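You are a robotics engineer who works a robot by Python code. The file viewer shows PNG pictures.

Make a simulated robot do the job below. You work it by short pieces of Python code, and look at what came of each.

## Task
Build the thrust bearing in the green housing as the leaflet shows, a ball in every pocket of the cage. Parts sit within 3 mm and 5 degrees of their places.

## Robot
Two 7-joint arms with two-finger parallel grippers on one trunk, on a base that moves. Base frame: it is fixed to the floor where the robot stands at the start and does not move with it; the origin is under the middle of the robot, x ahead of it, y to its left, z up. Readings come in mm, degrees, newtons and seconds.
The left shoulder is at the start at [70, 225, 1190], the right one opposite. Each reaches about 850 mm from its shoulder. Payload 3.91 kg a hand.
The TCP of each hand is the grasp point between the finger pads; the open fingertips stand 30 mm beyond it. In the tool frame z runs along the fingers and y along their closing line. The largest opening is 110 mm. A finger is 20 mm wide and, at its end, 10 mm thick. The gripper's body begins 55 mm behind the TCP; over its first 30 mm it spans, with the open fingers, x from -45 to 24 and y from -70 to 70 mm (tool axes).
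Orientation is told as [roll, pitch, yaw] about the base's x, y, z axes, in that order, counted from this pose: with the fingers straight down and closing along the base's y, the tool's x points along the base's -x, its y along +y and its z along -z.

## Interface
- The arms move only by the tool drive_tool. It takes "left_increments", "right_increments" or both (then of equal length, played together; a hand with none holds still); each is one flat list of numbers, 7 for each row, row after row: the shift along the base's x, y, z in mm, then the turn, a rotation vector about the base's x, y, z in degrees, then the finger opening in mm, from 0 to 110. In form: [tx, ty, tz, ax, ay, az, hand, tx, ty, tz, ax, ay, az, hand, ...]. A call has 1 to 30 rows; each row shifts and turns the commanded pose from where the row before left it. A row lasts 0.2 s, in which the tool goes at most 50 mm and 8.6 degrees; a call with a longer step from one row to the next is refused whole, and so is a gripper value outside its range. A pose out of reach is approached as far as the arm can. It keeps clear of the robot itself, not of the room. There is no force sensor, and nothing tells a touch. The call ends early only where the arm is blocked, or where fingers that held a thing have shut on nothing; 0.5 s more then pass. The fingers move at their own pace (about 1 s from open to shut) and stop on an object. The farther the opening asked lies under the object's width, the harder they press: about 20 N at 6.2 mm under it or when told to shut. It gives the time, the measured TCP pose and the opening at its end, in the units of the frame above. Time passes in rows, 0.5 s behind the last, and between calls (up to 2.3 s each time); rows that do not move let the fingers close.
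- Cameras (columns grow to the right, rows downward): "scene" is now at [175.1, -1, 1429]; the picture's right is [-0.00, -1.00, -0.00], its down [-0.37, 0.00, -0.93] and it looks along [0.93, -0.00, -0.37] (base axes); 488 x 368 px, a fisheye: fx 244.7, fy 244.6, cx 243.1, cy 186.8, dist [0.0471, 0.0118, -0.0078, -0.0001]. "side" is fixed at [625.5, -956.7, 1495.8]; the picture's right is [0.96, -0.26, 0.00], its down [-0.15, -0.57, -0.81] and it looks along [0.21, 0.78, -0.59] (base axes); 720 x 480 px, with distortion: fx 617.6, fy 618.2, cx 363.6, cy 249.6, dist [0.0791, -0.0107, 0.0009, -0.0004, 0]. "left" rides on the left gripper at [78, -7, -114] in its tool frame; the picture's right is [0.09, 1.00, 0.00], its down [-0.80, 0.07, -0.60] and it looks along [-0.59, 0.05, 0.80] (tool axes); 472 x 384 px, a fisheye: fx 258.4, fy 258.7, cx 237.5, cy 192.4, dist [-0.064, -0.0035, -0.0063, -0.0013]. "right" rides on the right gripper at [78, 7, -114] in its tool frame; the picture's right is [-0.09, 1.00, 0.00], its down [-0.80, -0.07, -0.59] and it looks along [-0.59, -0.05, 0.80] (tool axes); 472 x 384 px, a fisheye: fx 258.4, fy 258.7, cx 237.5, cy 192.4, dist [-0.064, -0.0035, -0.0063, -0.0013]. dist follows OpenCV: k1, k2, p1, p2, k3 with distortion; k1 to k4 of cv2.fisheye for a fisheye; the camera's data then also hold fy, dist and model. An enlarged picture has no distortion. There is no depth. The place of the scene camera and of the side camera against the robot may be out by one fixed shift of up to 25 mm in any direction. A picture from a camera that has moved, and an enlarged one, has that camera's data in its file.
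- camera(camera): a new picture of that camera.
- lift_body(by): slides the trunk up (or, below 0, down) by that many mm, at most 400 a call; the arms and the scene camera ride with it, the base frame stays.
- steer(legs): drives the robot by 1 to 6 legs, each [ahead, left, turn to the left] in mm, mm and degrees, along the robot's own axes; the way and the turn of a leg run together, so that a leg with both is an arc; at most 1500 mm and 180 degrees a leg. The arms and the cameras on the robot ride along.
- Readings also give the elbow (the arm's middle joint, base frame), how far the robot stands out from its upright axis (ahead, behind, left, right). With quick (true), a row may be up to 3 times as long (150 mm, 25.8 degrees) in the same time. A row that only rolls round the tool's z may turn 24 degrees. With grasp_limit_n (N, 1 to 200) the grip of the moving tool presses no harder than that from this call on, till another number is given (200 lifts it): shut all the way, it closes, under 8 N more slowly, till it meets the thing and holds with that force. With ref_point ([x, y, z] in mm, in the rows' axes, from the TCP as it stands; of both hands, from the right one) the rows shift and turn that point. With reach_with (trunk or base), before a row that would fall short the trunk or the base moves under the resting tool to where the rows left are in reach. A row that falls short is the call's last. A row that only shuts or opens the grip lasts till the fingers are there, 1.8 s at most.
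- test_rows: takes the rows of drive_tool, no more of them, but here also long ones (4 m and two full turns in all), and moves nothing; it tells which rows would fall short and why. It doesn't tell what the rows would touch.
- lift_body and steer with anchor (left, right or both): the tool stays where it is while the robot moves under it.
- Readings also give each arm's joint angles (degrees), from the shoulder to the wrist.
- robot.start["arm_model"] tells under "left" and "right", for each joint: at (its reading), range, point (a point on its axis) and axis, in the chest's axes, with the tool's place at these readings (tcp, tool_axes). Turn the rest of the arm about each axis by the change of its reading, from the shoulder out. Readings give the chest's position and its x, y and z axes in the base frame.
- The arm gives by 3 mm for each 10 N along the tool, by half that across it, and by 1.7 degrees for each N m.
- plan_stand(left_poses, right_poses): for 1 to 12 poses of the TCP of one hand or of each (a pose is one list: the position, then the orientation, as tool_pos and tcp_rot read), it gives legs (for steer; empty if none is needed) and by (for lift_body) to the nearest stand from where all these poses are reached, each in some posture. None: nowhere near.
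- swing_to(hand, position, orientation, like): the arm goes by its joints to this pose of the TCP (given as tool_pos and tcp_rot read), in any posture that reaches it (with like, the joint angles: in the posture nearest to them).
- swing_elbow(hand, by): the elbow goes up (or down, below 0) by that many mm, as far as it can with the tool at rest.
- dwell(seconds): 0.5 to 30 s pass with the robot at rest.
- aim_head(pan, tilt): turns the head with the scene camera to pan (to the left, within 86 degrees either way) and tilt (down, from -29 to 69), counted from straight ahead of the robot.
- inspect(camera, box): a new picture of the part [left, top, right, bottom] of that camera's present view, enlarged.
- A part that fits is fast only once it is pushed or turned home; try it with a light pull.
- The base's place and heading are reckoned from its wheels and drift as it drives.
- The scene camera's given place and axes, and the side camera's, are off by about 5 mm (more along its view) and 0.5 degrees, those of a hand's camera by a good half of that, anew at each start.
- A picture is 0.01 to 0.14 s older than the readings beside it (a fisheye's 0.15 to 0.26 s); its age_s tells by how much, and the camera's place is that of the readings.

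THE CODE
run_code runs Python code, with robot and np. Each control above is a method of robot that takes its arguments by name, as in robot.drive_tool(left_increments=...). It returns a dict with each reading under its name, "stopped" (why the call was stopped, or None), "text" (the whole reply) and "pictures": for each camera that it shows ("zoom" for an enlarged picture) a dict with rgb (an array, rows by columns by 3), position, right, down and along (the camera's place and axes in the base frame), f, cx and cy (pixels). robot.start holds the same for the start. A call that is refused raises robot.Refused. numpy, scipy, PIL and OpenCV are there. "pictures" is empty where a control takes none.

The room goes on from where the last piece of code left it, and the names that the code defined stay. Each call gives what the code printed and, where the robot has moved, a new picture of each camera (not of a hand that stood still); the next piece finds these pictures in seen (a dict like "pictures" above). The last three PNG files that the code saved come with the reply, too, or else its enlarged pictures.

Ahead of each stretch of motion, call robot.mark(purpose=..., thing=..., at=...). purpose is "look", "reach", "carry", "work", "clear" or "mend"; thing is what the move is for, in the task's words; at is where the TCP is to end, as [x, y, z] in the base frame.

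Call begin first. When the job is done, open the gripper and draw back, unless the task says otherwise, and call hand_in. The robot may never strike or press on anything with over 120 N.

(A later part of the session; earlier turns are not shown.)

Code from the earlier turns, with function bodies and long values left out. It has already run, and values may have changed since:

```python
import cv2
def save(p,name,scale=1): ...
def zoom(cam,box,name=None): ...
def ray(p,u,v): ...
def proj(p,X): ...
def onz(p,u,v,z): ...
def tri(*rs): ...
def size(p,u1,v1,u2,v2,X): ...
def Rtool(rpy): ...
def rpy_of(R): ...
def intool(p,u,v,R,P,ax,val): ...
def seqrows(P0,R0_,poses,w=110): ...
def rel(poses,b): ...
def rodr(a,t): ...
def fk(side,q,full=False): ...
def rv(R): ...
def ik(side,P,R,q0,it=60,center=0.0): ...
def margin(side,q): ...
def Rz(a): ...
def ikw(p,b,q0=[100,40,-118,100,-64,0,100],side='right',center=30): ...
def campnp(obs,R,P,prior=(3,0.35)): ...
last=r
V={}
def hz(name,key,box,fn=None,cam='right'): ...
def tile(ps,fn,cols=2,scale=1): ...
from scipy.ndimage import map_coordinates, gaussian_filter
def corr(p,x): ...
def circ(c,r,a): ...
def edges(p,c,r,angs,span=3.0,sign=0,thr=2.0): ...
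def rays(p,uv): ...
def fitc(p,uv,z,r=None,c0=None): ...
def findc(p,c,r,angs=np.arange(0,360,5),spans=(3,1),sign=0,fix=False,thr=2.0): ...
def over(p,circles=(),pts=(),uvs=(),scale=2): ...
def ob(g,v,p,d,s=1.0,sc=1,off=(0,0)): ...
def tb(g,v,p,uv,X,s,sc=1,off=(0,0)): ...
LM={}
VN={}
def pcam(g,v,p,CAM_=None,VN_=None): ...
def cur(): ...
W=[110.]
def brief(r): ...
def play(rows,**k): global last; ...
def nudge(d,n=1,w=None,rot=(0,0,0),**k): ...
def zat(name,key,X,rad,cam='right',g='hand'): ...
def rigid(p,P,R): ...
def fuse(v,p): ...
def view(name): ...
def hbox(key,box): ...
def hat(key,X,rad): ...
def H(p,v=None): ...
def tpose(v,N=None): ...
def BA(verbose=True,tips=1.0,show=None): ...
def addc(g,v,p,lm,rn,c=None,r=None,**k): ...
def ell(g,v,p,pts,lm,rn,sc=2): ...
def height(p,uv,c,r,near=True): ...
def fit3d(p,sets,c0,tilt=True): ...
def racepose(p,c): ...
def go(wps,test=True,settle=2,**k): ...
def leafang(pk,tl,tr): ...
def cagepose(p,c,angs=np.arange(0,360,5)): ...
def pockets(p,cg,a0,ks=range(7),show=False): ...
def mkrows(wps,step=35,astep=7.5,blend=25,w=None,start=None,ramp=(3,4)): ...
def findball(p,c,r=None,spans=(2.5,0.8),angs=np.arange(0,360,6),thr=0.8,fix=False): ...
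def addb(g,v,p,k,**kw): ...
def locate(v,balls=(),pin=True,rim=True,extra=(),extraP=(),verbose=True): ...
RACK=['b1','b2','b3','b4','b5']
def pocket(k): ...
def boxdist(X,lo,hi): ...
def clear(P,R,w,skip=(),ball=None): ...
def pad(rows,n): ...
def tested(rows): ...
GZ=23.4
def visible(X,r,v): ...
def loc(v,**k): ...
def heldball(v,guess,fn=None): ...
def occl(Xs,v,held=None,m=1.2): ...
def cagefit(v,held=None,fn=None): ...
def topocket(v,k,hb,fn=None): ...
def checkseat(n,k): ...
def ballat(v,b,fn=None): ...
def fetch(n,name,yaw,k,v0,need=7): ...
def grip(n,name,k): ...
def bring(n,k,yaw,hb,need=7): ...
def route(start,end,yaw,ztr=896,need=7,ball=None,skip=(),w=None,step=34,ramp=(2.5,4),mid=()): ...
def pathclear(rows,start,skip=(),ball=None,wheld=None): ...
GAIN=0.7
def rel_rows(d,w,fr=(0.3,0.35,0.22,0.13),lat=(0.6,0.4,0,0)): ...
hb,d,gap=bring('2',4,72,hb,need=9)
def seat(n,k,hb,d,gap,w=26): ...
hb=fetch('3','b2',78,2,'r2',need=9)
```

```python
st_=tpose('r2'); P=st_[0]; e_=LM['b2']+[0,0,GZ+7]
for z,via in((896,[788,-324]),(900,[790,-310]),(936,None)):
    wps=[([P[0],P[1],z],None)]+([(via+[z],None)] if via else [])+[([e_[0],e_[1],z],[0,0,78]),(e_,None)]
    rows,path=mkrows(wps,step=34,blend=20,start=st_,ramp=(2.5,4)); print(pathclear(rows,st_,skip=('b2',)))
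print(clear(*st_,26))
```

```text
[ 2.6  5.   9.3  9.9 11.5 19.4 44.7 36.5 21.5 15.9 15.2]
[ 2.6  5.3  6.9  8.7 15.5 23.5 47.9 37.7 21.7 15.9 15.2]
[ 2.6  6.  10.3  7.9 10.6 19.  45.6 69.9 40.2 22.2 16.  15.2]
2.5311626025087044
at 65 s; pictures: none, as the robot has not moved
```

```python
def route(start,end,yaw,ztr=896,need=7,ball=None,skip=(),w=None,step=34,ramp=(2.5,4),mid=()):
    P,R=start; end=np.array(end,float); y0=rpy_of(R)[2]; pin=LM['pin']
    c0=clear(P,R,18 if ball is not None else W[0],skip,ball); c1=clear(end,Rtool([0,0,yaw]),18 if ball is not None else w,skip,ball)
    cands=[(ztr,None)]+[(ztr,circ(pin,r_,np.array([a_]))[0]) for r_ in(50,60) for a_ in range(0,360,20)]+[(936,None)]
    def ln(c):
        pts=[P[:2]]+([c[1][:2]] if c[1] is not None else [])+[end[:2]]; return sum(np.linalg.norm(pts[i+1]-pts[i]) for i in range(len(pts)-1))+1.5*(c[0]-ztr)
    for z,via in sorted(cands,key=ln):
        wps=[([P[0],P[1],z],None)]
        if via is not None:
            f=np.linalg.norm(via[:2]-P[:2]); f/=f+np.linalg.norm(via[:2]-end[:2]); wps.append(([via[0],via[1],z],[0,0,y0+f*(yaw-y0)]))
        wps+=[([end[0],end[1],z],[0,0,yaw]),(end,None)]
        rows,path=mkrows(wps,step=step,blend=20,start=start,ramp=ramp)
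        if w is not None:
            for i,(p,_) in enumerate(path): rows[i,6]=w if np.linalg.norm((p-pin)[:2])>70 else W[0]
        cl=pathclear(rows,start,skip=skip,ball=ball,wheld=18 if ball is not None else None)
        pp=[P]+[p for p,_ in path]
        nd=np.array([min(need,c0-0.5+0.12*np.linalg.norm(pp[i]-P)) if np.linalg.norm(pp[i]-P)<36 else (min(need,c1-0.5) if np.linalg.norm(pp[i+1]-end)<25 else need) for i in range(len(rows))])
        if (cl>=nd).all(): print(' route',z,via,'rows',len(rows),'clear',cl); return pad(rows,2)
    raise RuntimeError('no route')
hb=fetch('3','b2',78,2,'r2',need=8.5)
hb,d,gap=bring('3',2,83,hb,need=8.5)
```

```text
route 896 [ 788.  -323.7  887.2] rows 11 clear [ 2.6  5.   8.9  9.8 11.5 17.6 44.5 34.4 18.5 12.1 11.3]
t 67.7 stop None pos [873.9, -194.1, 850.6] rot [0.0, 0.1, 78.0] w 34.3 q [87.0, 47.4, -118.8, 106.0, -60.4, -10.4, 68.3] chest [466.9, 24.6, 1280.4]
 using ['b2'] False
locate p3 [-0.01 -3.24 -0.16  0.02 -0.   -0.  ] cost 3.2 [ 872.25 -196.99  848.96]
 ball [ 870.7 -198.5  820.5] in tool [ 1.7  1.2 28.5] r 9.38 n 38
 move [-1.5 -1.5 -5.1]
t 69.8 stop None pos [870.1, -195.5, 846.1] rot [0.0, 0.1, 78.0] w 17.2 q [86.3, 47.6, -119.1, 105.6, -59.7, -10.8, 67.7] chest [466.9, 24.5, 1280.4]
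 held ball [-0.9  0.2 23.2] r 9.28 n 50 by size [-2.6  0.1 26. ]
 route 896 None rows 9 clear [19.8 20.8 27.8 40.8 48.  22.5 11.1 10.  10. ]
t 72.5 stop None pos [828.9, -289.0, 875.4] rot [-0.3, 0.2, 82.8] w 17.2 q [91.8, 69.4, -121.5, 115.2, -62.2, -12.1, 49.9] chest [466.5, 22.6, 1281.9]
 held ball [-1.1  0.2 23.1] r 9.28 n 53 by size [-2.7  0.1 25.9]
 cagefit [ 848.8 -324.4  839.9   15. ] n 337 inl 1.0
 pocket-ball [  1.7  -1.3 -12.8] tips above cage 5.8
at 73 s; pictures: scene, right, side, z2.png
```

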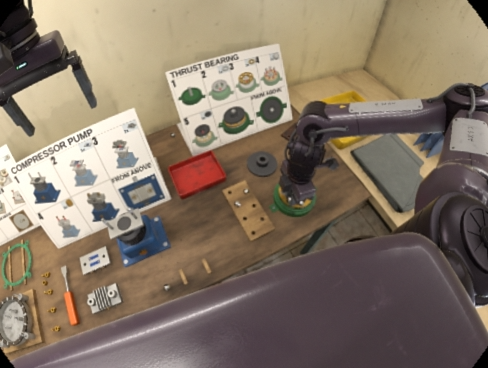

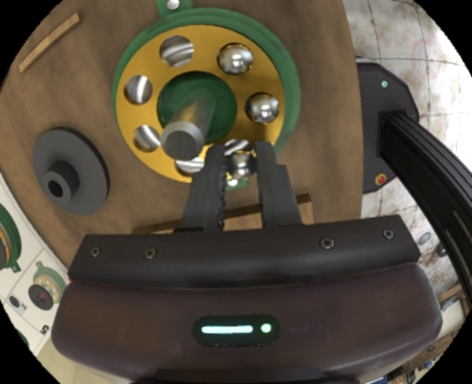

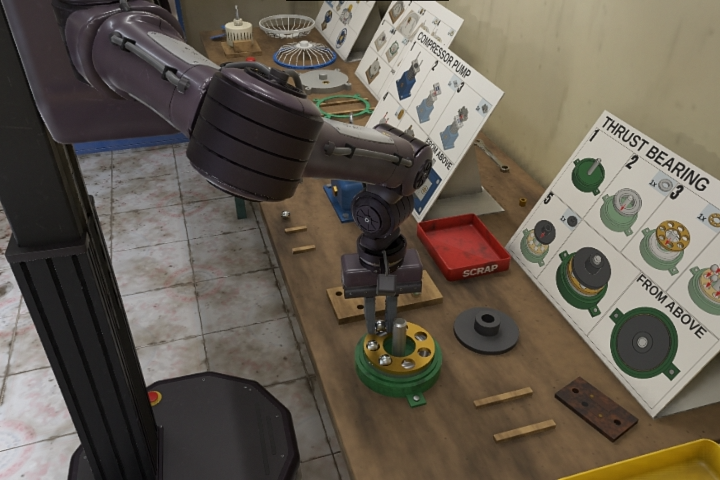

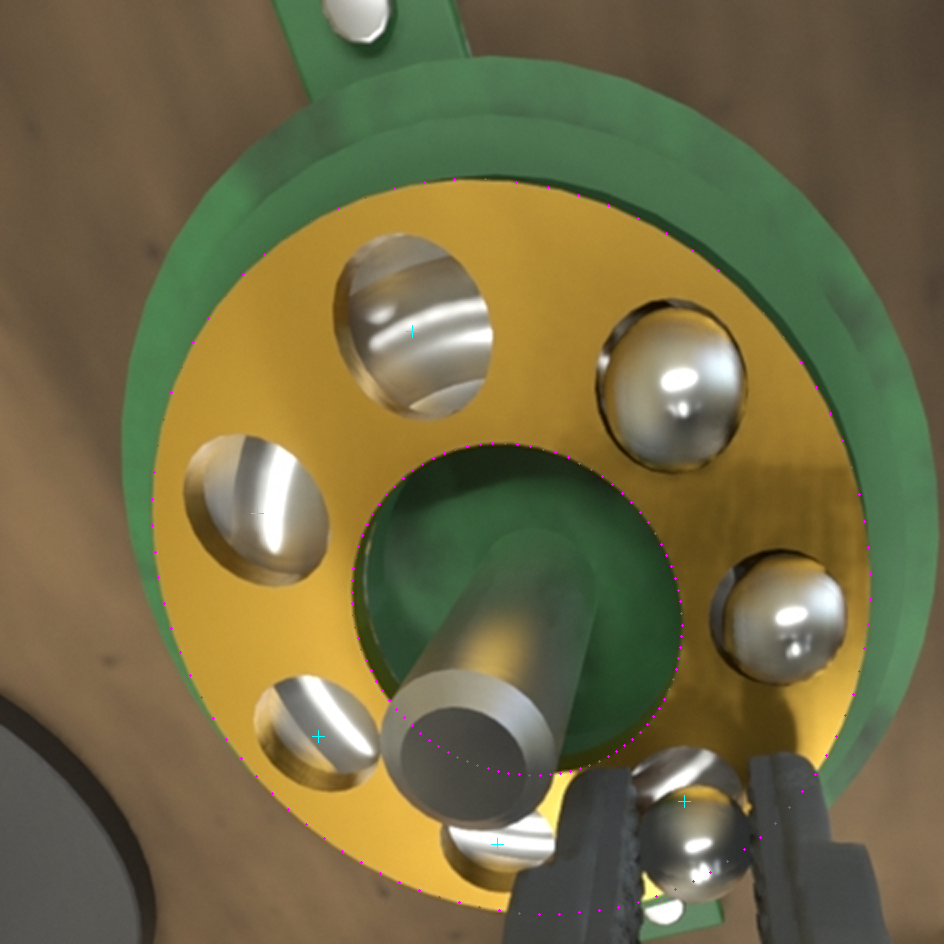

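```python
hb=heldball('h3',np.array([-2.5,0.1,25.6])); d,gap=topocket('h3',2,hb)
seat('3',2,hb,d,gap)
def grip(n,name,k,lo=-11,gz=GZ):
    b=LM[name]; v='p'+n; view(v); P,R=tpose(v); X=ballat(v,b); d=X+[0,0,gz]-P; print(' move',d); assert np.hypot(*d[:2])<5 and lo<d[2]<-3
    play(rel_rows(d,W[0],fr=(0.4,0.45,0.15,0),lat=(0.7,0.3,0,0))+[[0,0,0,0,0,0,0]]*3)
    if name in RACK: RACK.remove(name)
    assert 16<last['right_width']<20
    view('g'+n); P,R=tpose('g'+n); zz=P[2]-b[2]; hb=heldball('g'+n,np.array([0,0,zz]))
    o=np.array([76.5,5,-109.5]); hb=o+(hb-o)*(zz-o[2])/(hb[2]-o[2]); print(' taken as',hb)
    robot.mark(purpose='carry',thing='ball',at=[float(x) for x in pocket(k)+[0,0,31]])
    assert hb[2]<26.2 and abs(hb[0])<4
    return hb
```

```text
held ball [-2.5  0.1 25.6] r 9.46 n 56 by size [-2.7  0.1 25.9]
 cagefit [ 848.8 -324.4  839.9   15. ] n 337 inl 1.0
 pocket-ball [  1.4  -2.8 -10.3] tips above cage 5.8
t 73.4 stop None pos [829.9, -291.6, 870.5] rot [-0.3, 0.2, 82.7] w 17.2 q [91.0, 69.1, -121.6, 114.1, -61.3, -12.2, 49.1] chest [466.9, 22.8, 1281.9]
 cagefit [ 848.7 -324.7  839.4   15. ] n 332 inl 1.0
 pocket-ball [ 0.2 -0.3 -5. ] tips above cage 0.4
 clearance open 7.4
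t 74.6 stop None pos [830.2, -291.5, 870.7] rot [-0.2, 0.1, 82.8] w 26.4 q [91.0, 69.0, -121.6, 114.0, -61.3, -12.0, 49.0] chest [466.8, 22.8, 1281.9]
 cagefit [ 848.6 -324.5  839.7   15. ] n 312 inl 0.99
 seated ball off the expected ray by [-0.2  1.1  0.6]
at 75 s; pictures: scene, right, side, z1.png
```

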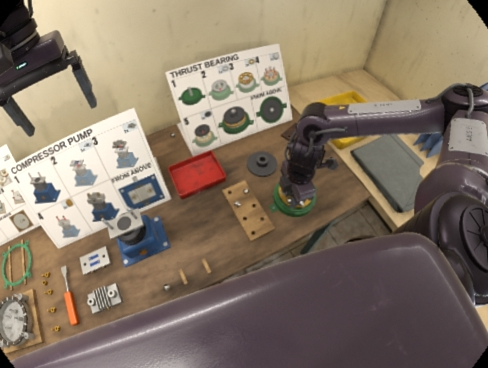

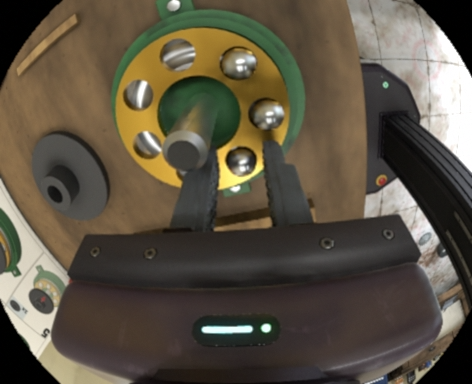

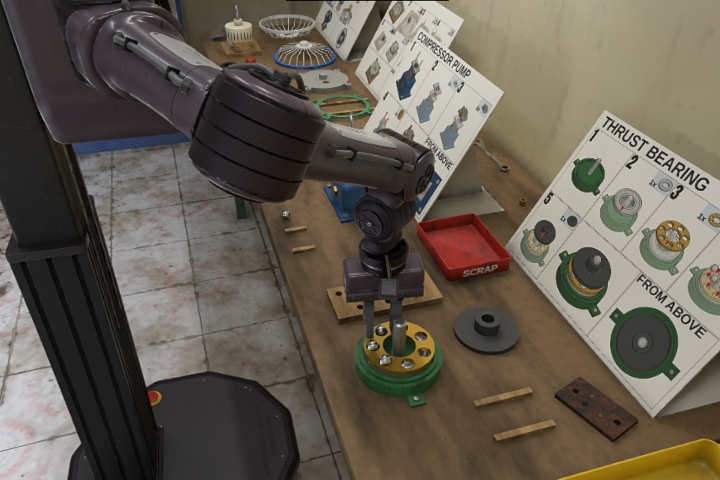

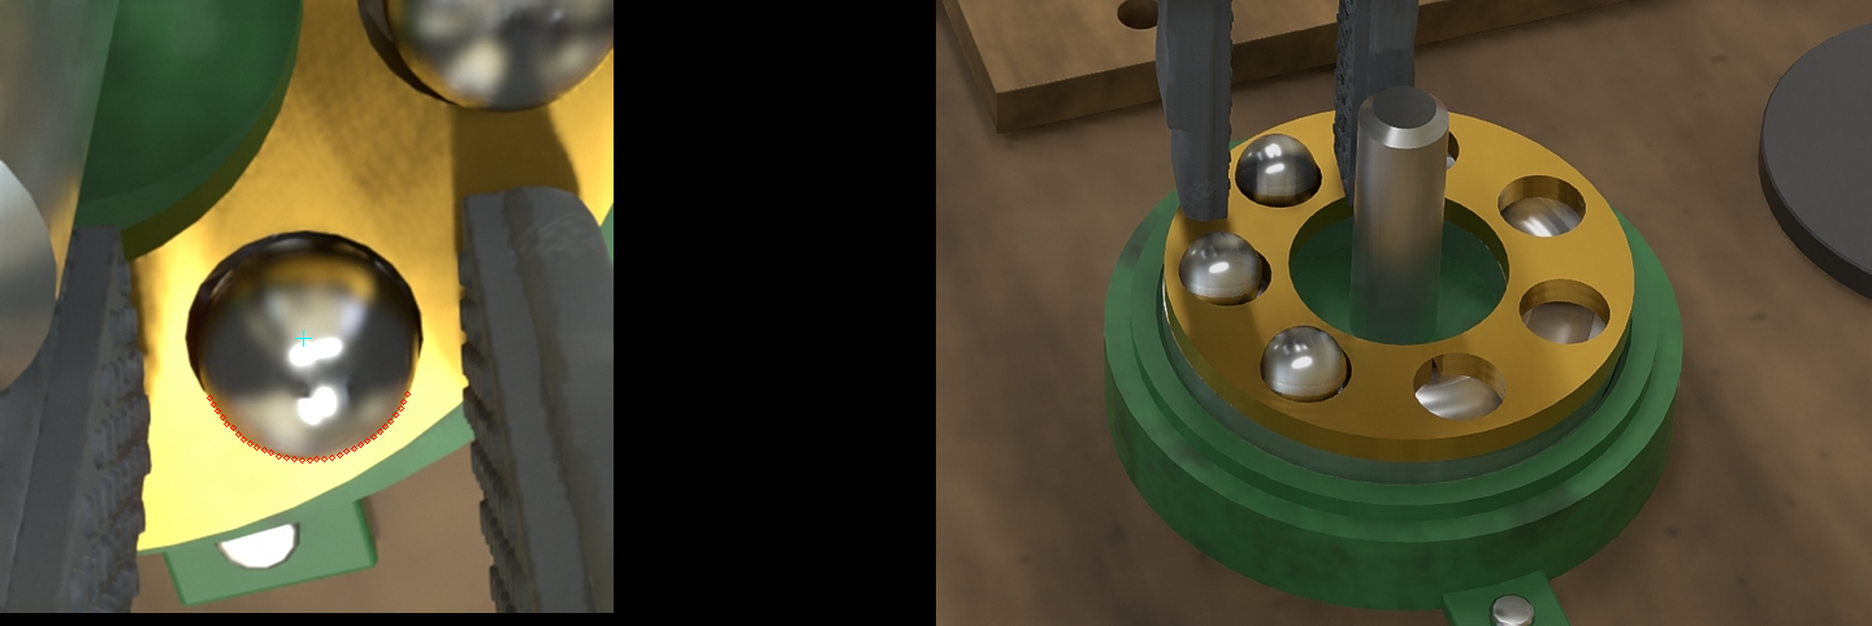

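```python
hb=fetch('4','b5',57,1,'r3',need=7)
hb,d,gap=bring('4',1,32,hb,need=8.5)
seat('4',1,hb,d,gap)
```

```text
route 896 None rows 10 clear [ 3.2  5.7 13.7 21.8 41.8 38.4 32.9 18.9 13.  12.2]
t 77.0 stop None pos [895.0, -150.4, 851.0] rot [-0.1, -0.2, 57.1] w 34.3 q [84.2, 39.4, -114.3, 100.2, -62.7, -9.4, 92.5] chest [465.9, 23.7, 1280.7]
 ball [ 895.5 -148.   820.4] in tool [-3.   1.7 30. ] r 7.45 n 42
Traceback (most recent call last):
  File "code59", line 2, in <module>
    hb=fetch('4','b5',57,1,'r3',need=7)
  File "code51", line 27, in fetch
    return grip(n,name,k)
  File "code58", line 5, in grip
    b=LM[name]; v='p'+n; view(v); P,R=tpose(v); X=ballat(v,b); d=X+[0,0,gz]-P; print(' move',d); assert np.hypot(*d[:2])<5 and lo<d[2]<-3
                                                  ~~~~~~^^^^^
  File "code51", line 21, in ballat
    print(' ball',X,'in tool',R.T@(X-P),'r',round(r_,2),'n',len(U)); assert len(U)>28 and abs(r_-BR)<0.3
                                                                            ^^^^^^^^^^^^^^^^^^^^^^^^^^^^
AssertionError
at 77 s; pictures: scene, right, side, 287_zoom.png
```

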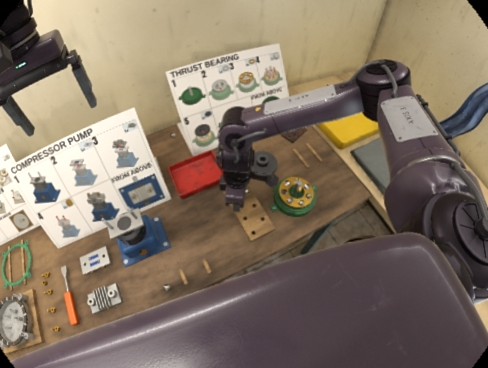

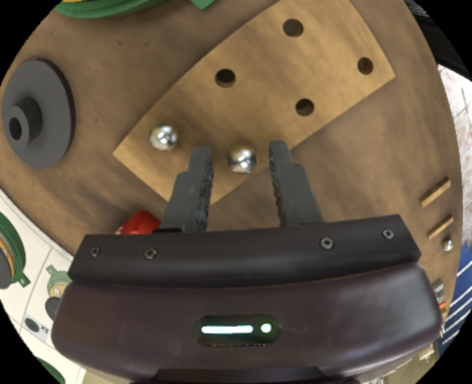

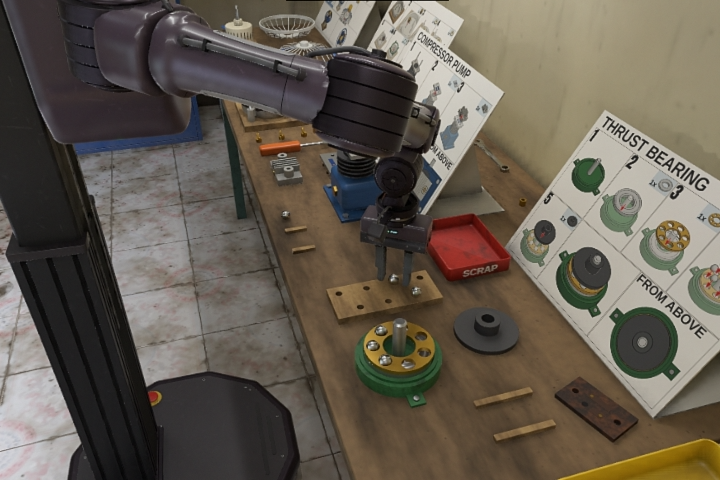

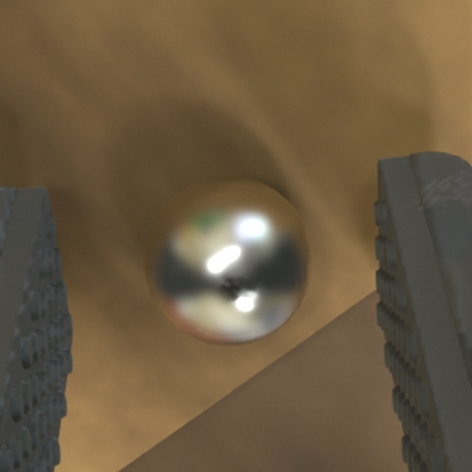

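```python
def houghball(p,c,sp=4.5,rs=(9.3,9.4,9.5,9.6),angs=np.arange(0,360,3.)):
    o=np.array(p['position']); w=np.array(c,float)-o; D=np.linalg.norm(w); n=w/D
    e1=np.array(p['right'])-n*(n@p['right']); e1/=np.linalg.norm(e1); e2=np.cross(n,e1)
    s=0.1; N=int((max(rs)+sp+2)/s); g=np.arange(-N,N+1)*s; X,Y=np.meshgrid(g,g)
    uv=proj(p,o+n*D+X.reshape(-1,1)*e1+Y.reshape(-1,1)*e2).astype(np.float32).reshape(len(g),len(g),2)
    im=cv2.remap(p['rgb'],uv[...,0],uv[...,1],cv2.INTER_CUBIC).astype(float)
    hp=gaussian_filter(im,(1,1,0))-gaussian_filter(im,(2.5,2.5,0)); gy,gx=np.gradient(hp,axis=(0,1))
    M=int(sp/s); best=None
    for r in rs:
        S=np.zeros((2*M+1,2*M+1))
        for a in np.radians(angs):
            i=N+int(round(r*np.sin(a)/s)); j=N+int(round(r*np.cos(a)/s)); sl=(slice(i-M,i+M+1),slice(j-M,j+M+1))
            S+=np.minimum(np.linalg.norm(gx[sl]*np.cos(a)+gy[sl]*np.sin(a),axis=2),2.5)-np.minimum(np.linalg.norm(-gx[sl]*np.sin(a)+gy[sl]*np.cos(a),axis=2),2.5)
        k=np.unravel_index(S.argmax(),S.shape)
        if best is None or S[k]>best[0]: best=(S[k],(k[1]-M)*s,(k[0]-M)*s,r)
    n2=n*D+best[1]*e1+best[2]*e2; C=o+n2; a=np.radians(np.arange(0,360,10))
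    return n2/np.linalg.norm(n2),best[3],best[0]/len(angs),proj(p,C+best[3]*(np.outer(np.cos(a),e1)+np.outer(np.sin(a),e2)))
def ballat(v,b,fn='z3.png',z=None,sp=4.5):
    P,R=tpose(v); z=z or hat('ball',b,26); p=H(z,v); n,r_,sc,U=houghball(p,b,sp); o=p['position']; X=o+n*(b[2]-o[2])/n[2]
    print(' ball',X,'in tool',R.T@(X-P),'r',round(r_,2),'score',round(sc,2))
    if fn: save({'rgb':over(p,uvs=[U],scale=1)},fn)
    assert sc>0.6
    return X
VN.pop('p3')
ballat('p3',LM['b2'],'z1.png',V['p3']['pics']['ball']); ballat('p2',LM['b4'],'z2.png',V['p2']['pics']['ball']); ballat('p4',LM['b5'])
```

```text
ball [ 871.8 -194.8  820.5] in tool [ 0.7  1.1 30.3] r 9.4 score 1.3
 ball [ 844.9 -152.2  820.1] in tool [-0.7 -2.7 30.5] r 9.5 score 1.28
 ball [ 894.9 -149.9  820.4] in tool [-1.1  1.2 30. ] r 9.5 score 1.07
at 77 s; pictures: z1.png, z2.png, z3.png
```

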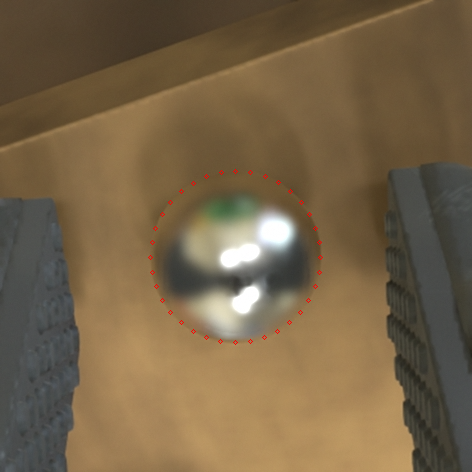

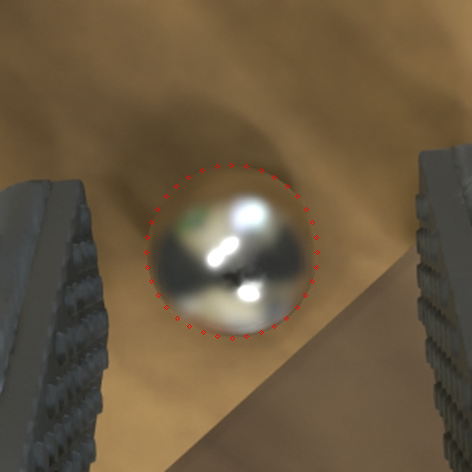

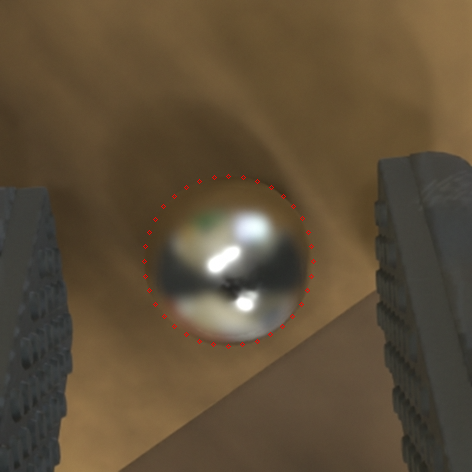

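```python
hb=grip('4','b5',1,gz=23.8)
hb,d,gap=bring('4',1,32,hb,need=8.5)
seat('4',1,hb,d,gap)
```

```text
ball [ 894.9 -150.1  820.4] in tool [-1.   1.1 30. ] r 9.4 score 1.14
 move [-0.3  1.5 -6.2]
t 79.1 stop None pos [895.4, -149.9, 845.1] rot [0.0, -0.3, 57.1] w 17.8 q [84.3, 38.4, -115.7, 99.4, -61.4, -9.2, 92.6] chest [465.8, 23.7, 1280.8]
 held ball [ 0.7  0.1 24.4] r 9.44 n 51 by size [ 0.3  0.1 25. ]
 taken as [ 0.9  0.1 24.1]
 route 896 None rows 11 clear [19.5 20.1 25.6 33.9 36.7 38.7 44.8 23.3 13.4 12.5 12. ]
t 82.3 stop None pos [865.4, -287.5, 875.0] rot [-0.2, 0.1, 32.1] w 17.8 q [88.2, 64.6, -115.4, 107.9, -64.3, -9.1, 99.2] chest [466.6, 23.2, 1280.9]
 held ball [ 0.8  0.1 24. ] r 9.42 n 49 by size [ 0.3  0.1 24.9]
 cagefit [ 849.1 -323.2  839.1   15.1] n 273 inl 0.99
 pocket-ball [  0.2   1.  -12.2] tips above cage 6.1
t 83.2 stop None pos [864.6, -287.2, 871.4] rot [-0.2, 0.2, 32.2] w 17.8 q [87.5, 64.3, -115.6, 107.6, -63.7, -9.5, 99.2] chest [466.7, 23.2, 1280.9]
 cagefit [ 848.9 -324.8  838.5   15.1] n 266 inl 0.98
 pocket-ball [ 0.7 -0.7 -8. ] tips above cage 1.9
 clearance open 10.5
t 84.2 stop None pos [865.1, -286.7, 871.4] rot [-0.2, 0.2, 32.2] w 26.5 q [87.5, 64.2, -115.5, 107.4, -63.7, -9.3, 99.2] chest [466.7, 23.2, 1280.9]
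 cagefit [ 848.5 -324.2  840.3   15.2] n 244 inl 0.98
 seated ball off the expected ray by [-0.1 -0.2 -0.1]
at 84 s; pictures: scene, right, side, z3.png, z2.png, z1.png
```

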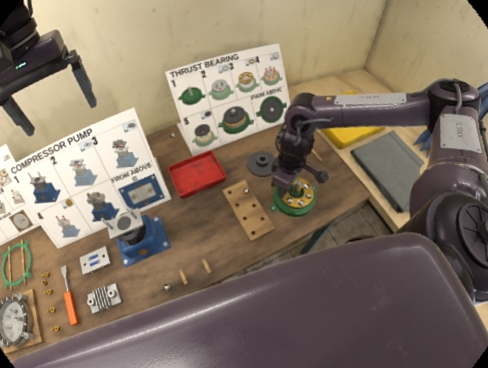

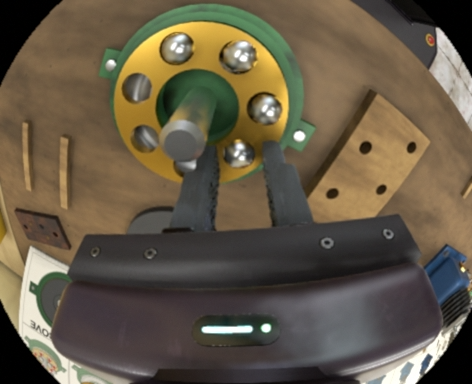

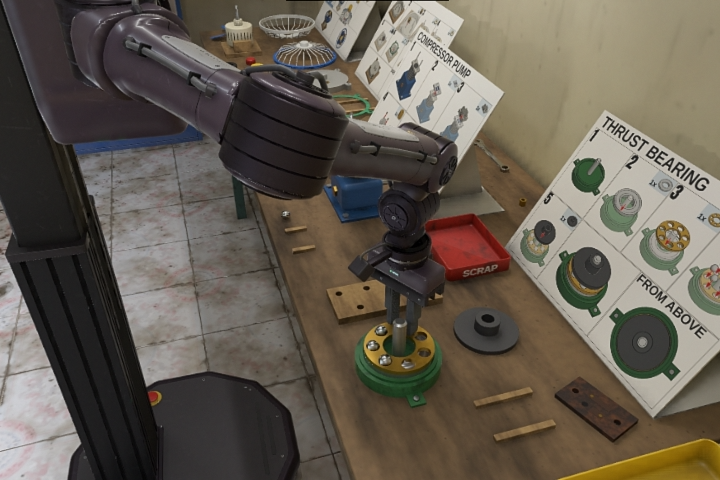

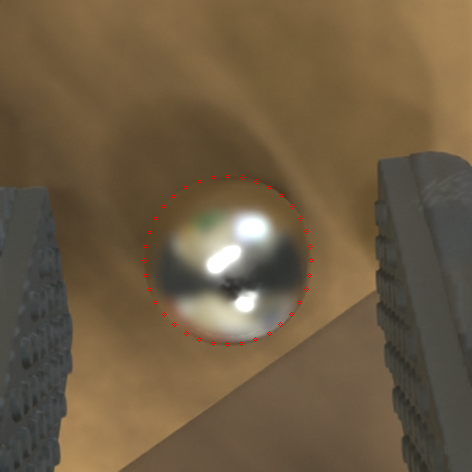

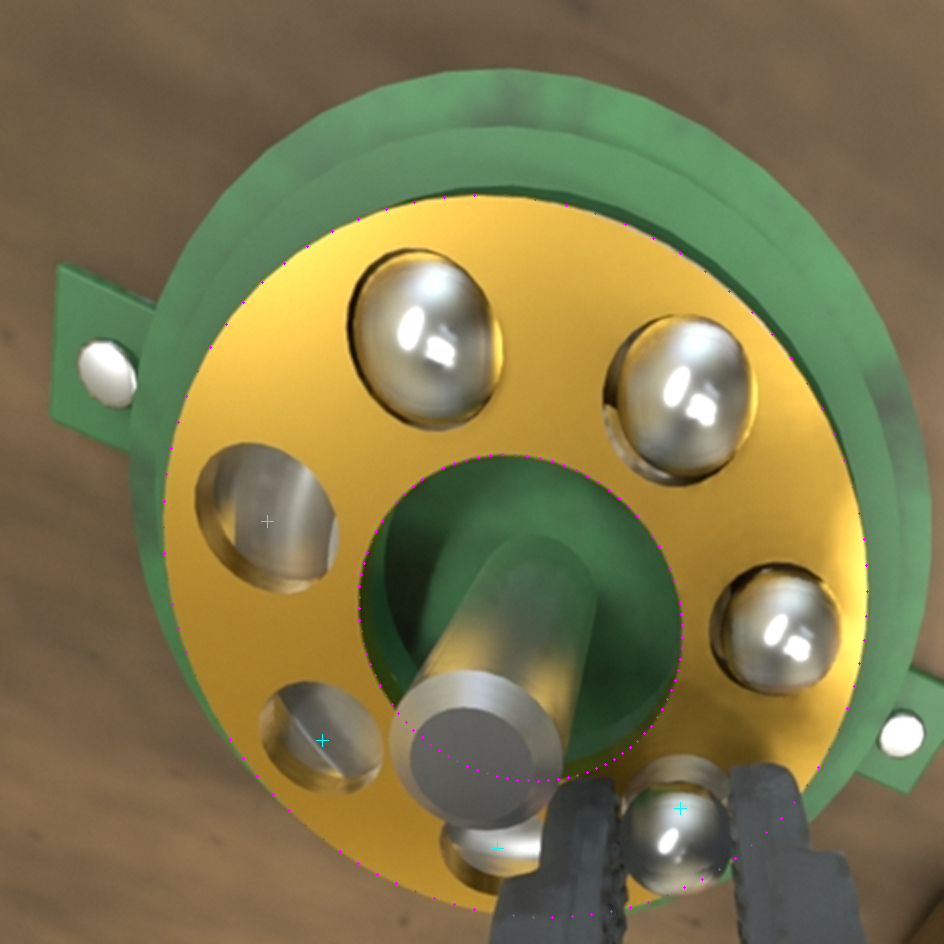

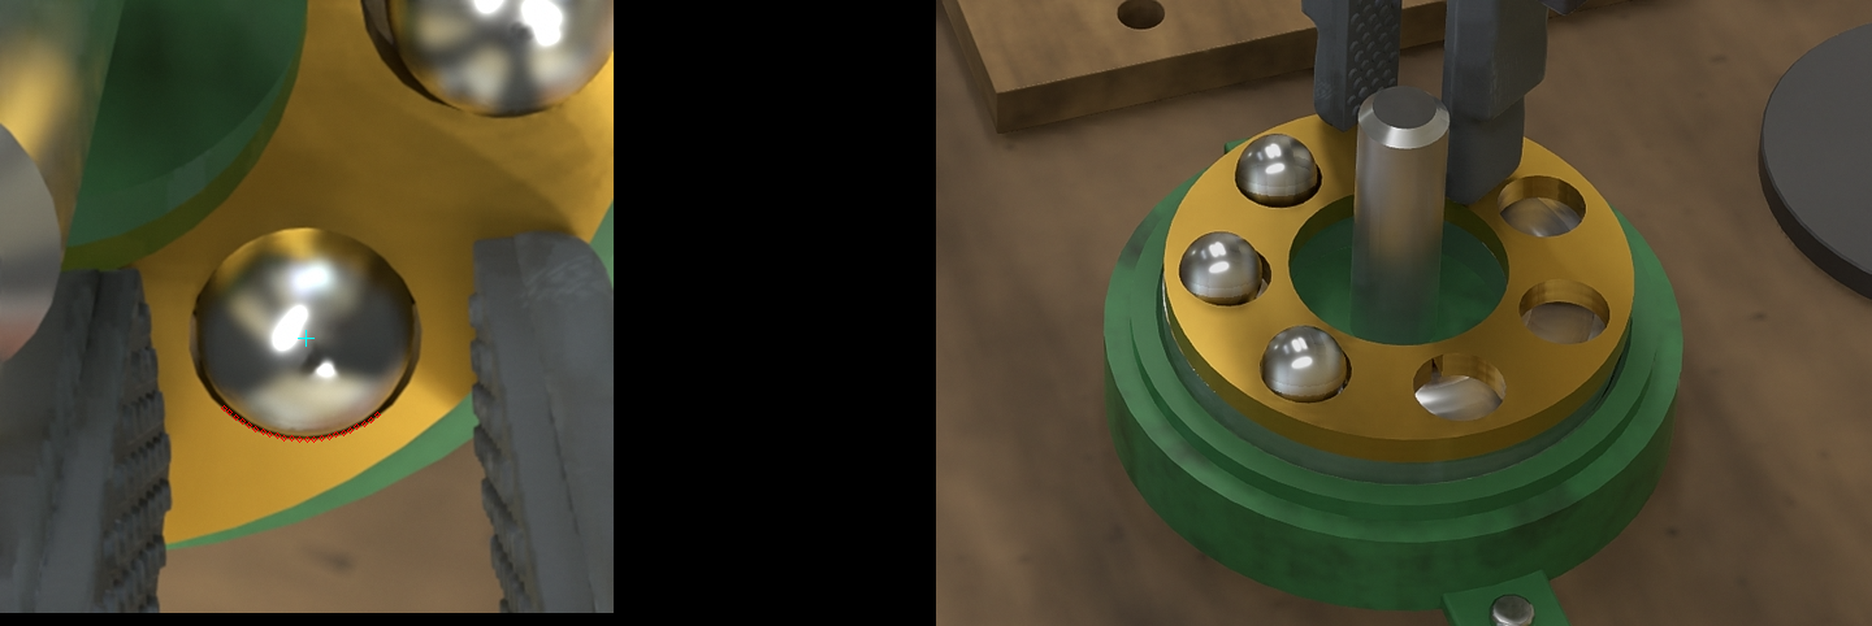

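```python
GZ=23.8; grip.__defaults__=(-11,23.8)
hb=fetch('5','b3',8,0,'r4',need=7)
hb,d,gap=bring('5',0,-18,hb,need=8.5)
seat('5',0,hb,d,gap)
```

```text
route 896 None rows 8 clear [ 3.5  6.7 13.4 22.4 40.8 62.  70.8 70.7]
t 86.3 stop None pos [920.7, -191.4, 849.0] rot [0.0, -0.2, 7.8] w 34.4 q [81.8, 43.7, -110.5, 95.0, -64.2, -8.4, 132.6] chest [466.7, 23.9, 1280.8]
 ball [ 921.8 -192.2  820.3] in tool [-1.  -0.4 28.6] r 9.4 score 1.51
 move [ 1.1 -0.2 -4.8]
t 88.2 stop None pos [922.0, -192.9, 845.0] rot [0.0, -0.1, 7.8] w 17.6 q [81.2, 43.2, -110.6, 93.8, -63.6, -8.4, 132.0] chest [466.8, 23.9, 1280.8]
 held ball [ 0.3  0.1 24.6] r 9.51 n 50 by size [ 0.5  0.1 24.1]
 taken as [ 0.4  0.1 24.4]
 route 896 None rows 10 clear [70.4 73.9 75.4 54.5 34.9 24.9 18.  13.6 13.  11.2]
t 91.1 stop None pos [885.9, -313.8, 875.7] rot [-0.1, 0.1, -17.6] w 17.6 q [85.2, 65.4, -110.6, 101.8, -65.8, -7.1, 142.9] chest [467.3, 22.9, 1279.4]
 held ball [ 0.3  0.1 24.4] r 9.44 n 50 by size [ 0.   0.1 24.9]
 cagefit [ 847.9 -324.   838.6   15.1] n 203 inl 1.0
 pocket-ball [ -0.5   0.4 -12.6] tips above cage 7.0
t 92.0 stop None pos [886.0, -314.3, 870.4] rot [-0.1, 0.2, -17.6] w 17.6 q [84.4, 64.9, -110.8, 101.1, -64.9, -7.4, 142.6] chest [467.5, 23.0, 1279.4]
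 cagefit [ 848.6 -323.8  839.6   15.1] n 197 inl 1.0
 pocket-ball [ 0.8  0.6 -6.3] tips above cage 0.6
 clearance open 9.1
t 93.2 stop None pos [886.2, -314.7, 870.4] rot [-0.1, 0.2, -18.1] w 26.2 q [84.3, 64.9, -110.7, 101.0, -65.0, -7.2, 143.0] chest [467.4, 23.0, 1279.4]
 cagefit [ 848.5 -323.8  839.6   15.2] n 174 inl 1.0
 seated ball off the expected ray by [-0.3 -0.7 -0. ]
at 93 s; pictures: scene, right, side, z3.png, z2.png, z1.png
```

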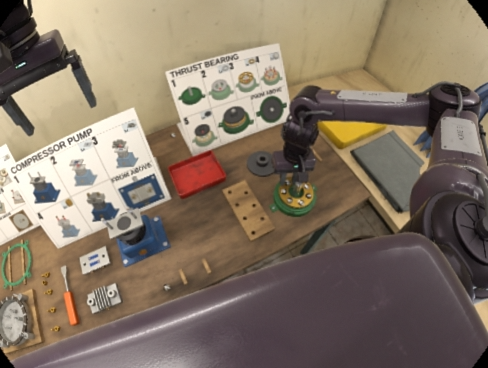

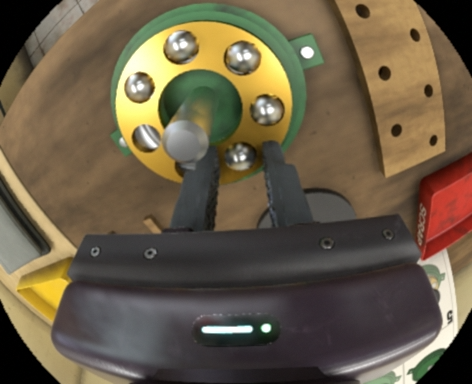

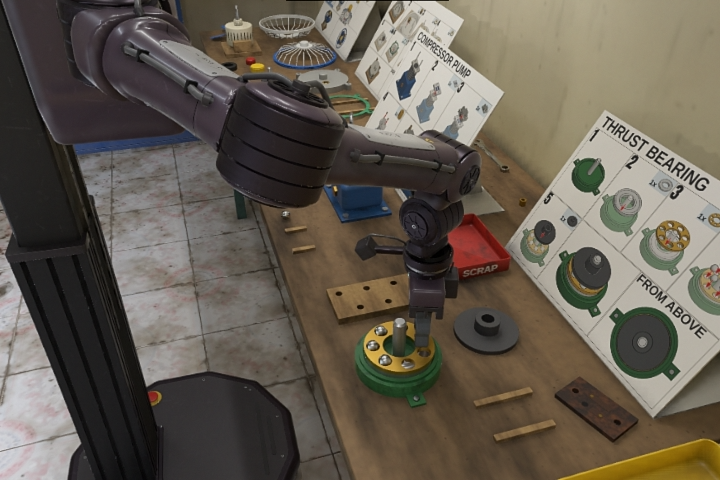

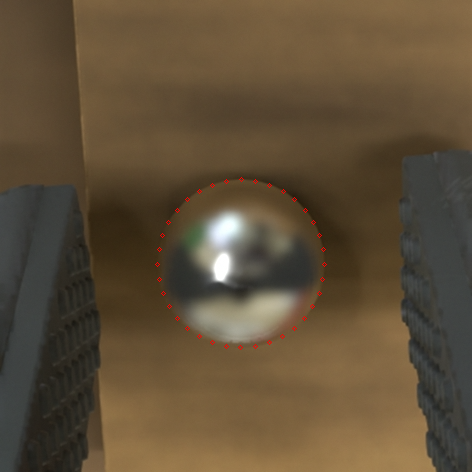

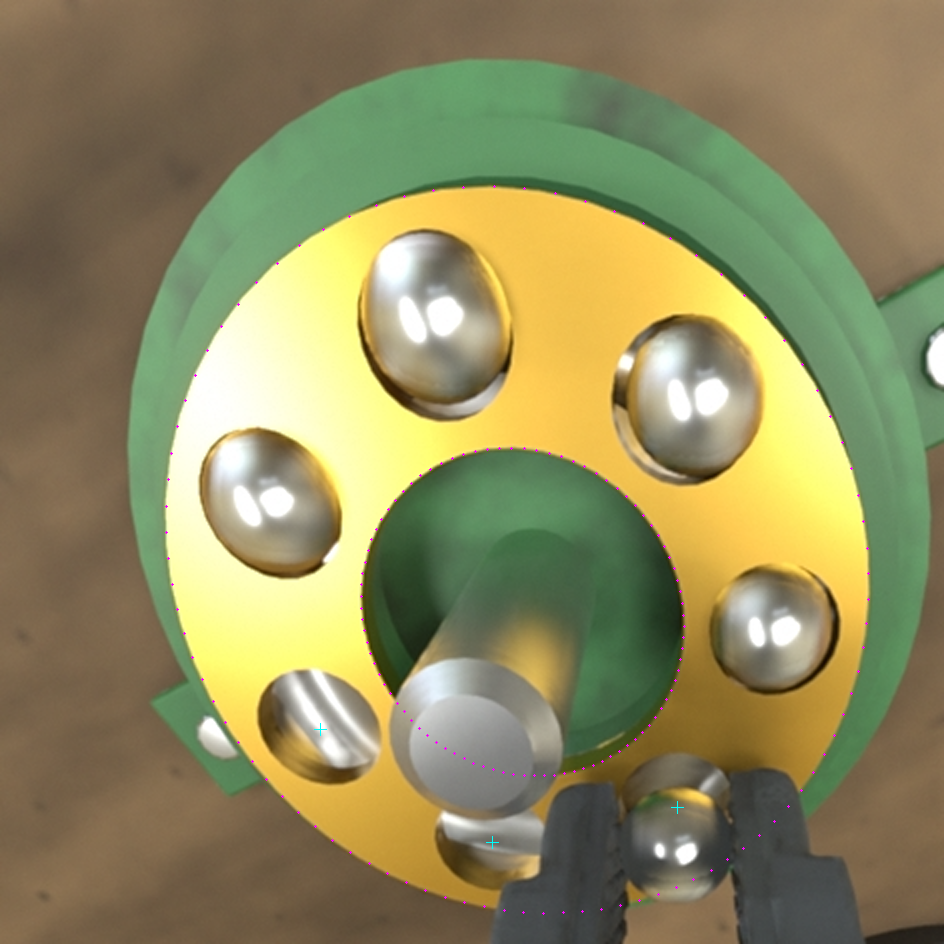

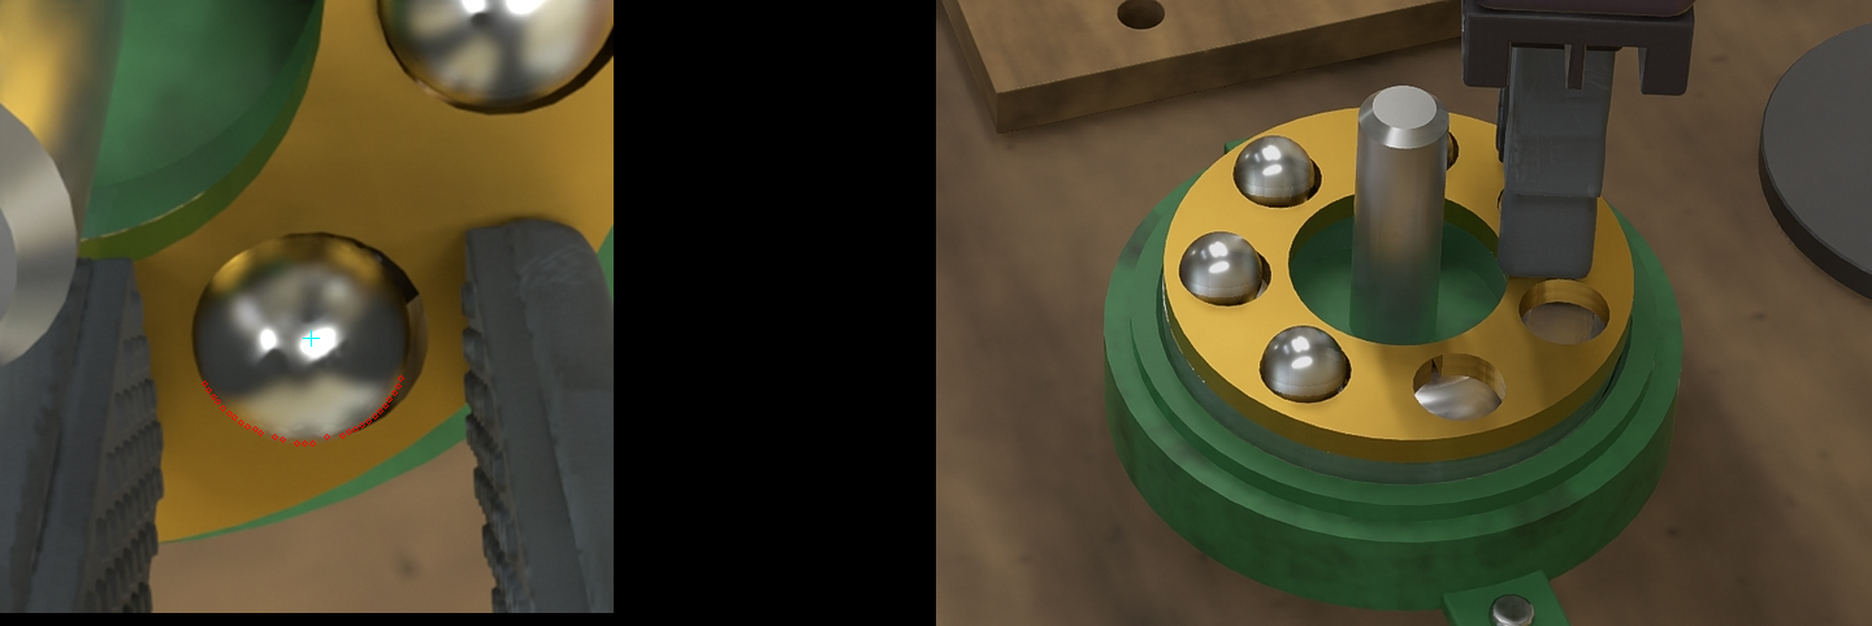

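```python
b=LM['b6']; st_=tpose('r5'); P=st_[0]
robot.mark(purpose='reach',thing='ball',at=[float(x) for x in b+[0,0,23]])
rows,path=mkrows([([P[0],P[1],900],None),([880,-255,902],[0,0,-3]),([775,-30,900],[0,0,60]),([b[0],b[1],890],[0,0,95]),(b+[0,0,44],None)],step=44,astep=8,blend=25,start=st_,ramp=(3,4.5))
for i,(p,_) in enumerate(path): rows[i,6]=36 if p[1]>-240 else W[0]
cl=pathclear(rows,st_); print(cl); assert cl[2:].min()>7
play(tested(pad(rows,3))); assert last['stopped'] is None
view('p6'); X=ballat('p6',b,'z1.png',sp=6)
gB=zoom('side',[255,170,320,230]); P,R=tpose('p6')
save({'rgb':over(pcam('side',None,gB),pts=[b]+[P+R@[x,y*(last['right_width']/2+.85),30] for x in(10,-10) for y in(1,-1)])},'z2.png')
```

```text
[  3.4   6.6  11.5  16.9  23.1  34.   56.6  83.5 110.5 139.1 167.3 193.7
 224.2 259.5 298.1 338.1 371.4 384.6 385.7]
t 98.5 stop None pos [745.4, 125.8, 851.4] rot [-0.2, -0.4, 95.1] w 36.6 q [82.1, -10.8, -115.3, 94.4, -66.5, -10.2, 99.6] chest [467.5, 25.9, 1280.0]
 ball [747.4 123.2 808.5] in tool [ 2.6 -1.5 42.7] r 9.5 score 1.25
at 98 s; pictures: scene, right, side, z1.png, z2.png
```

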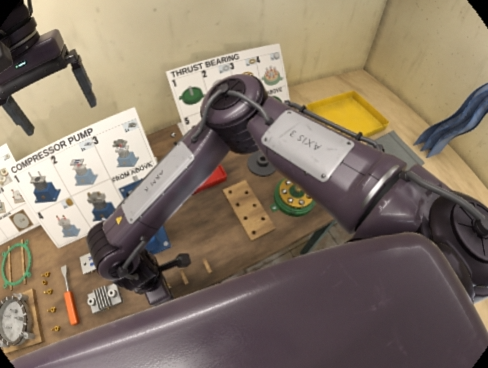

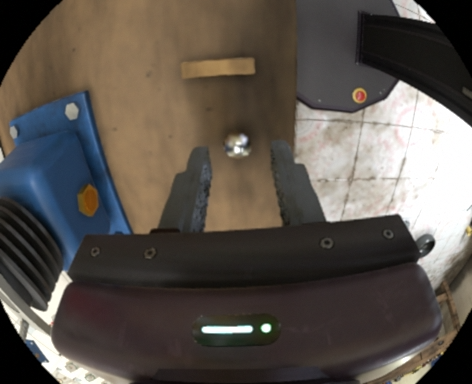

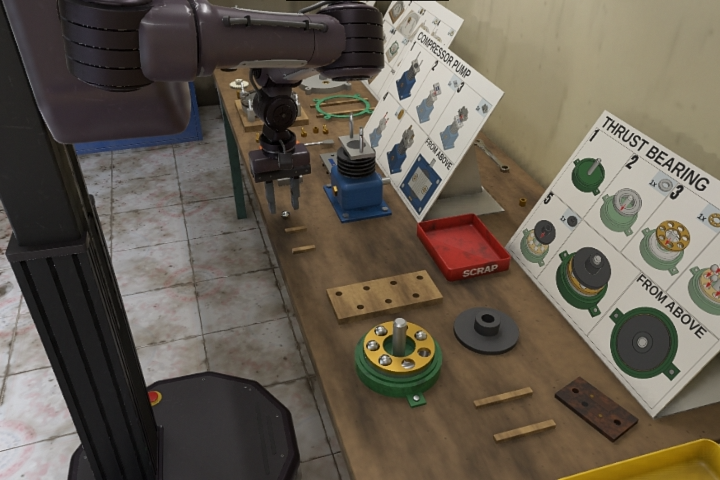

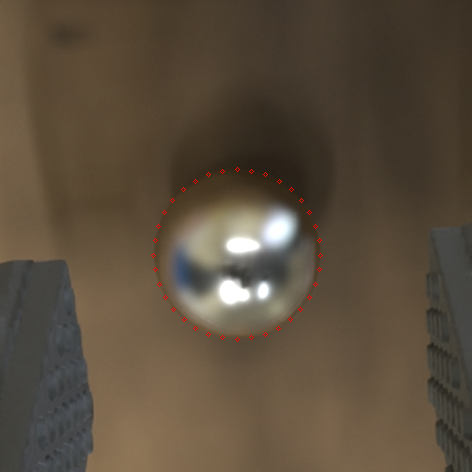

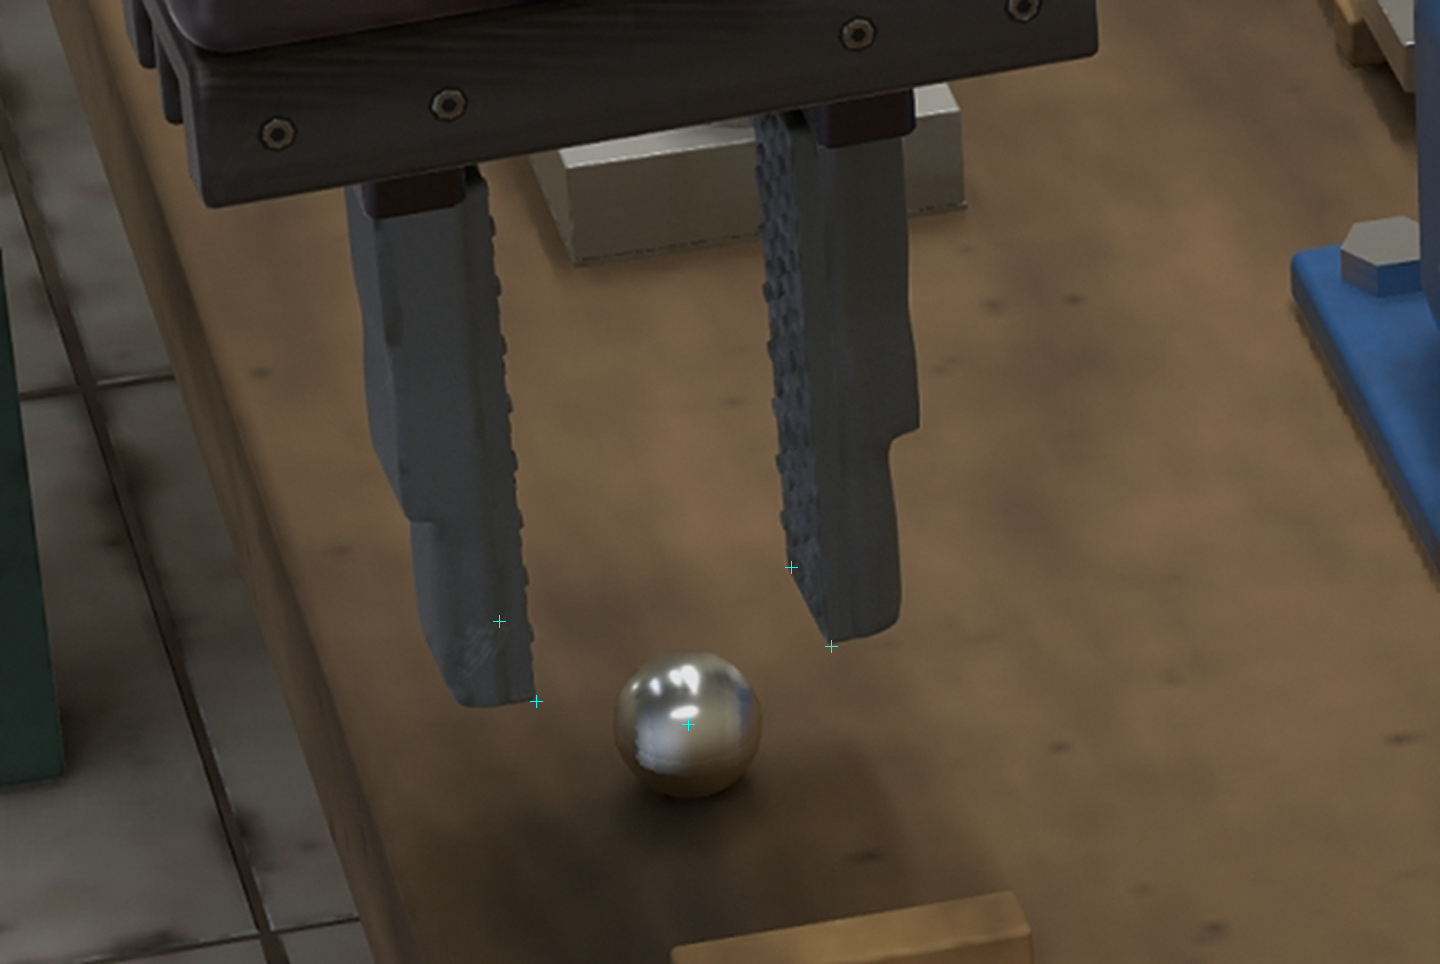

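```python
P,R=tpose('p6'); d=X+[0,0,23.2]-P; print(d)
play(rel_rows(d,36,fr=(0.25,0.4,0.25,0.1,0,0),lat=(0.7,0.3,0,0,0,0)))
view('q6'); X=ballat('q6',b,'z1.png'); P,R=tpose('q6'); e=R.T@(X-P)
assert abs(e[0])<2.5 and abs(e[1])<2 and 21.5<e[2]<25.5
play([[0,0,0,0,0,0,0]]*3)
assert 16<last['right_width']<20
view('g6'); P,R=tpose('g6'); hb=heldball('g6',np.array([e[0],0,e[2]]),'z2.png'); print(P[2]-b[2])
```

```text
[  1.9  -2.2 -19.5]
t 99.8 stop None pos [748.8, 123.2, 831.4] rot [-0.2, -0.4, 95.1] w 36.6 q [80.0, -10.8, -117.4, 92.0, -64.5, -11.3, 97.6] chest [467.4, 26.0, 1280.0]
 ball [747.7 123.4 808.5] in tool [-0.3  0.8 22.7] r 9.5 score 1.1
t 101.2 stop None pos [748.0, 121.6, 832.4] rot [-0.2, -0.3, 95.2] w 17.5 q [80.1, -10.7, -117.4, 92.2, -64.5, -11.2, 97.6] chest [467.5, 26.0, 1280.0]
 held ball [-0.7  0.2 22.5] r 9.24 n 62 by size [-2.7  0.1 26. ]
24.070862937068
at 101 s; pictures: scene, right, side, z1.png, z2.png
```

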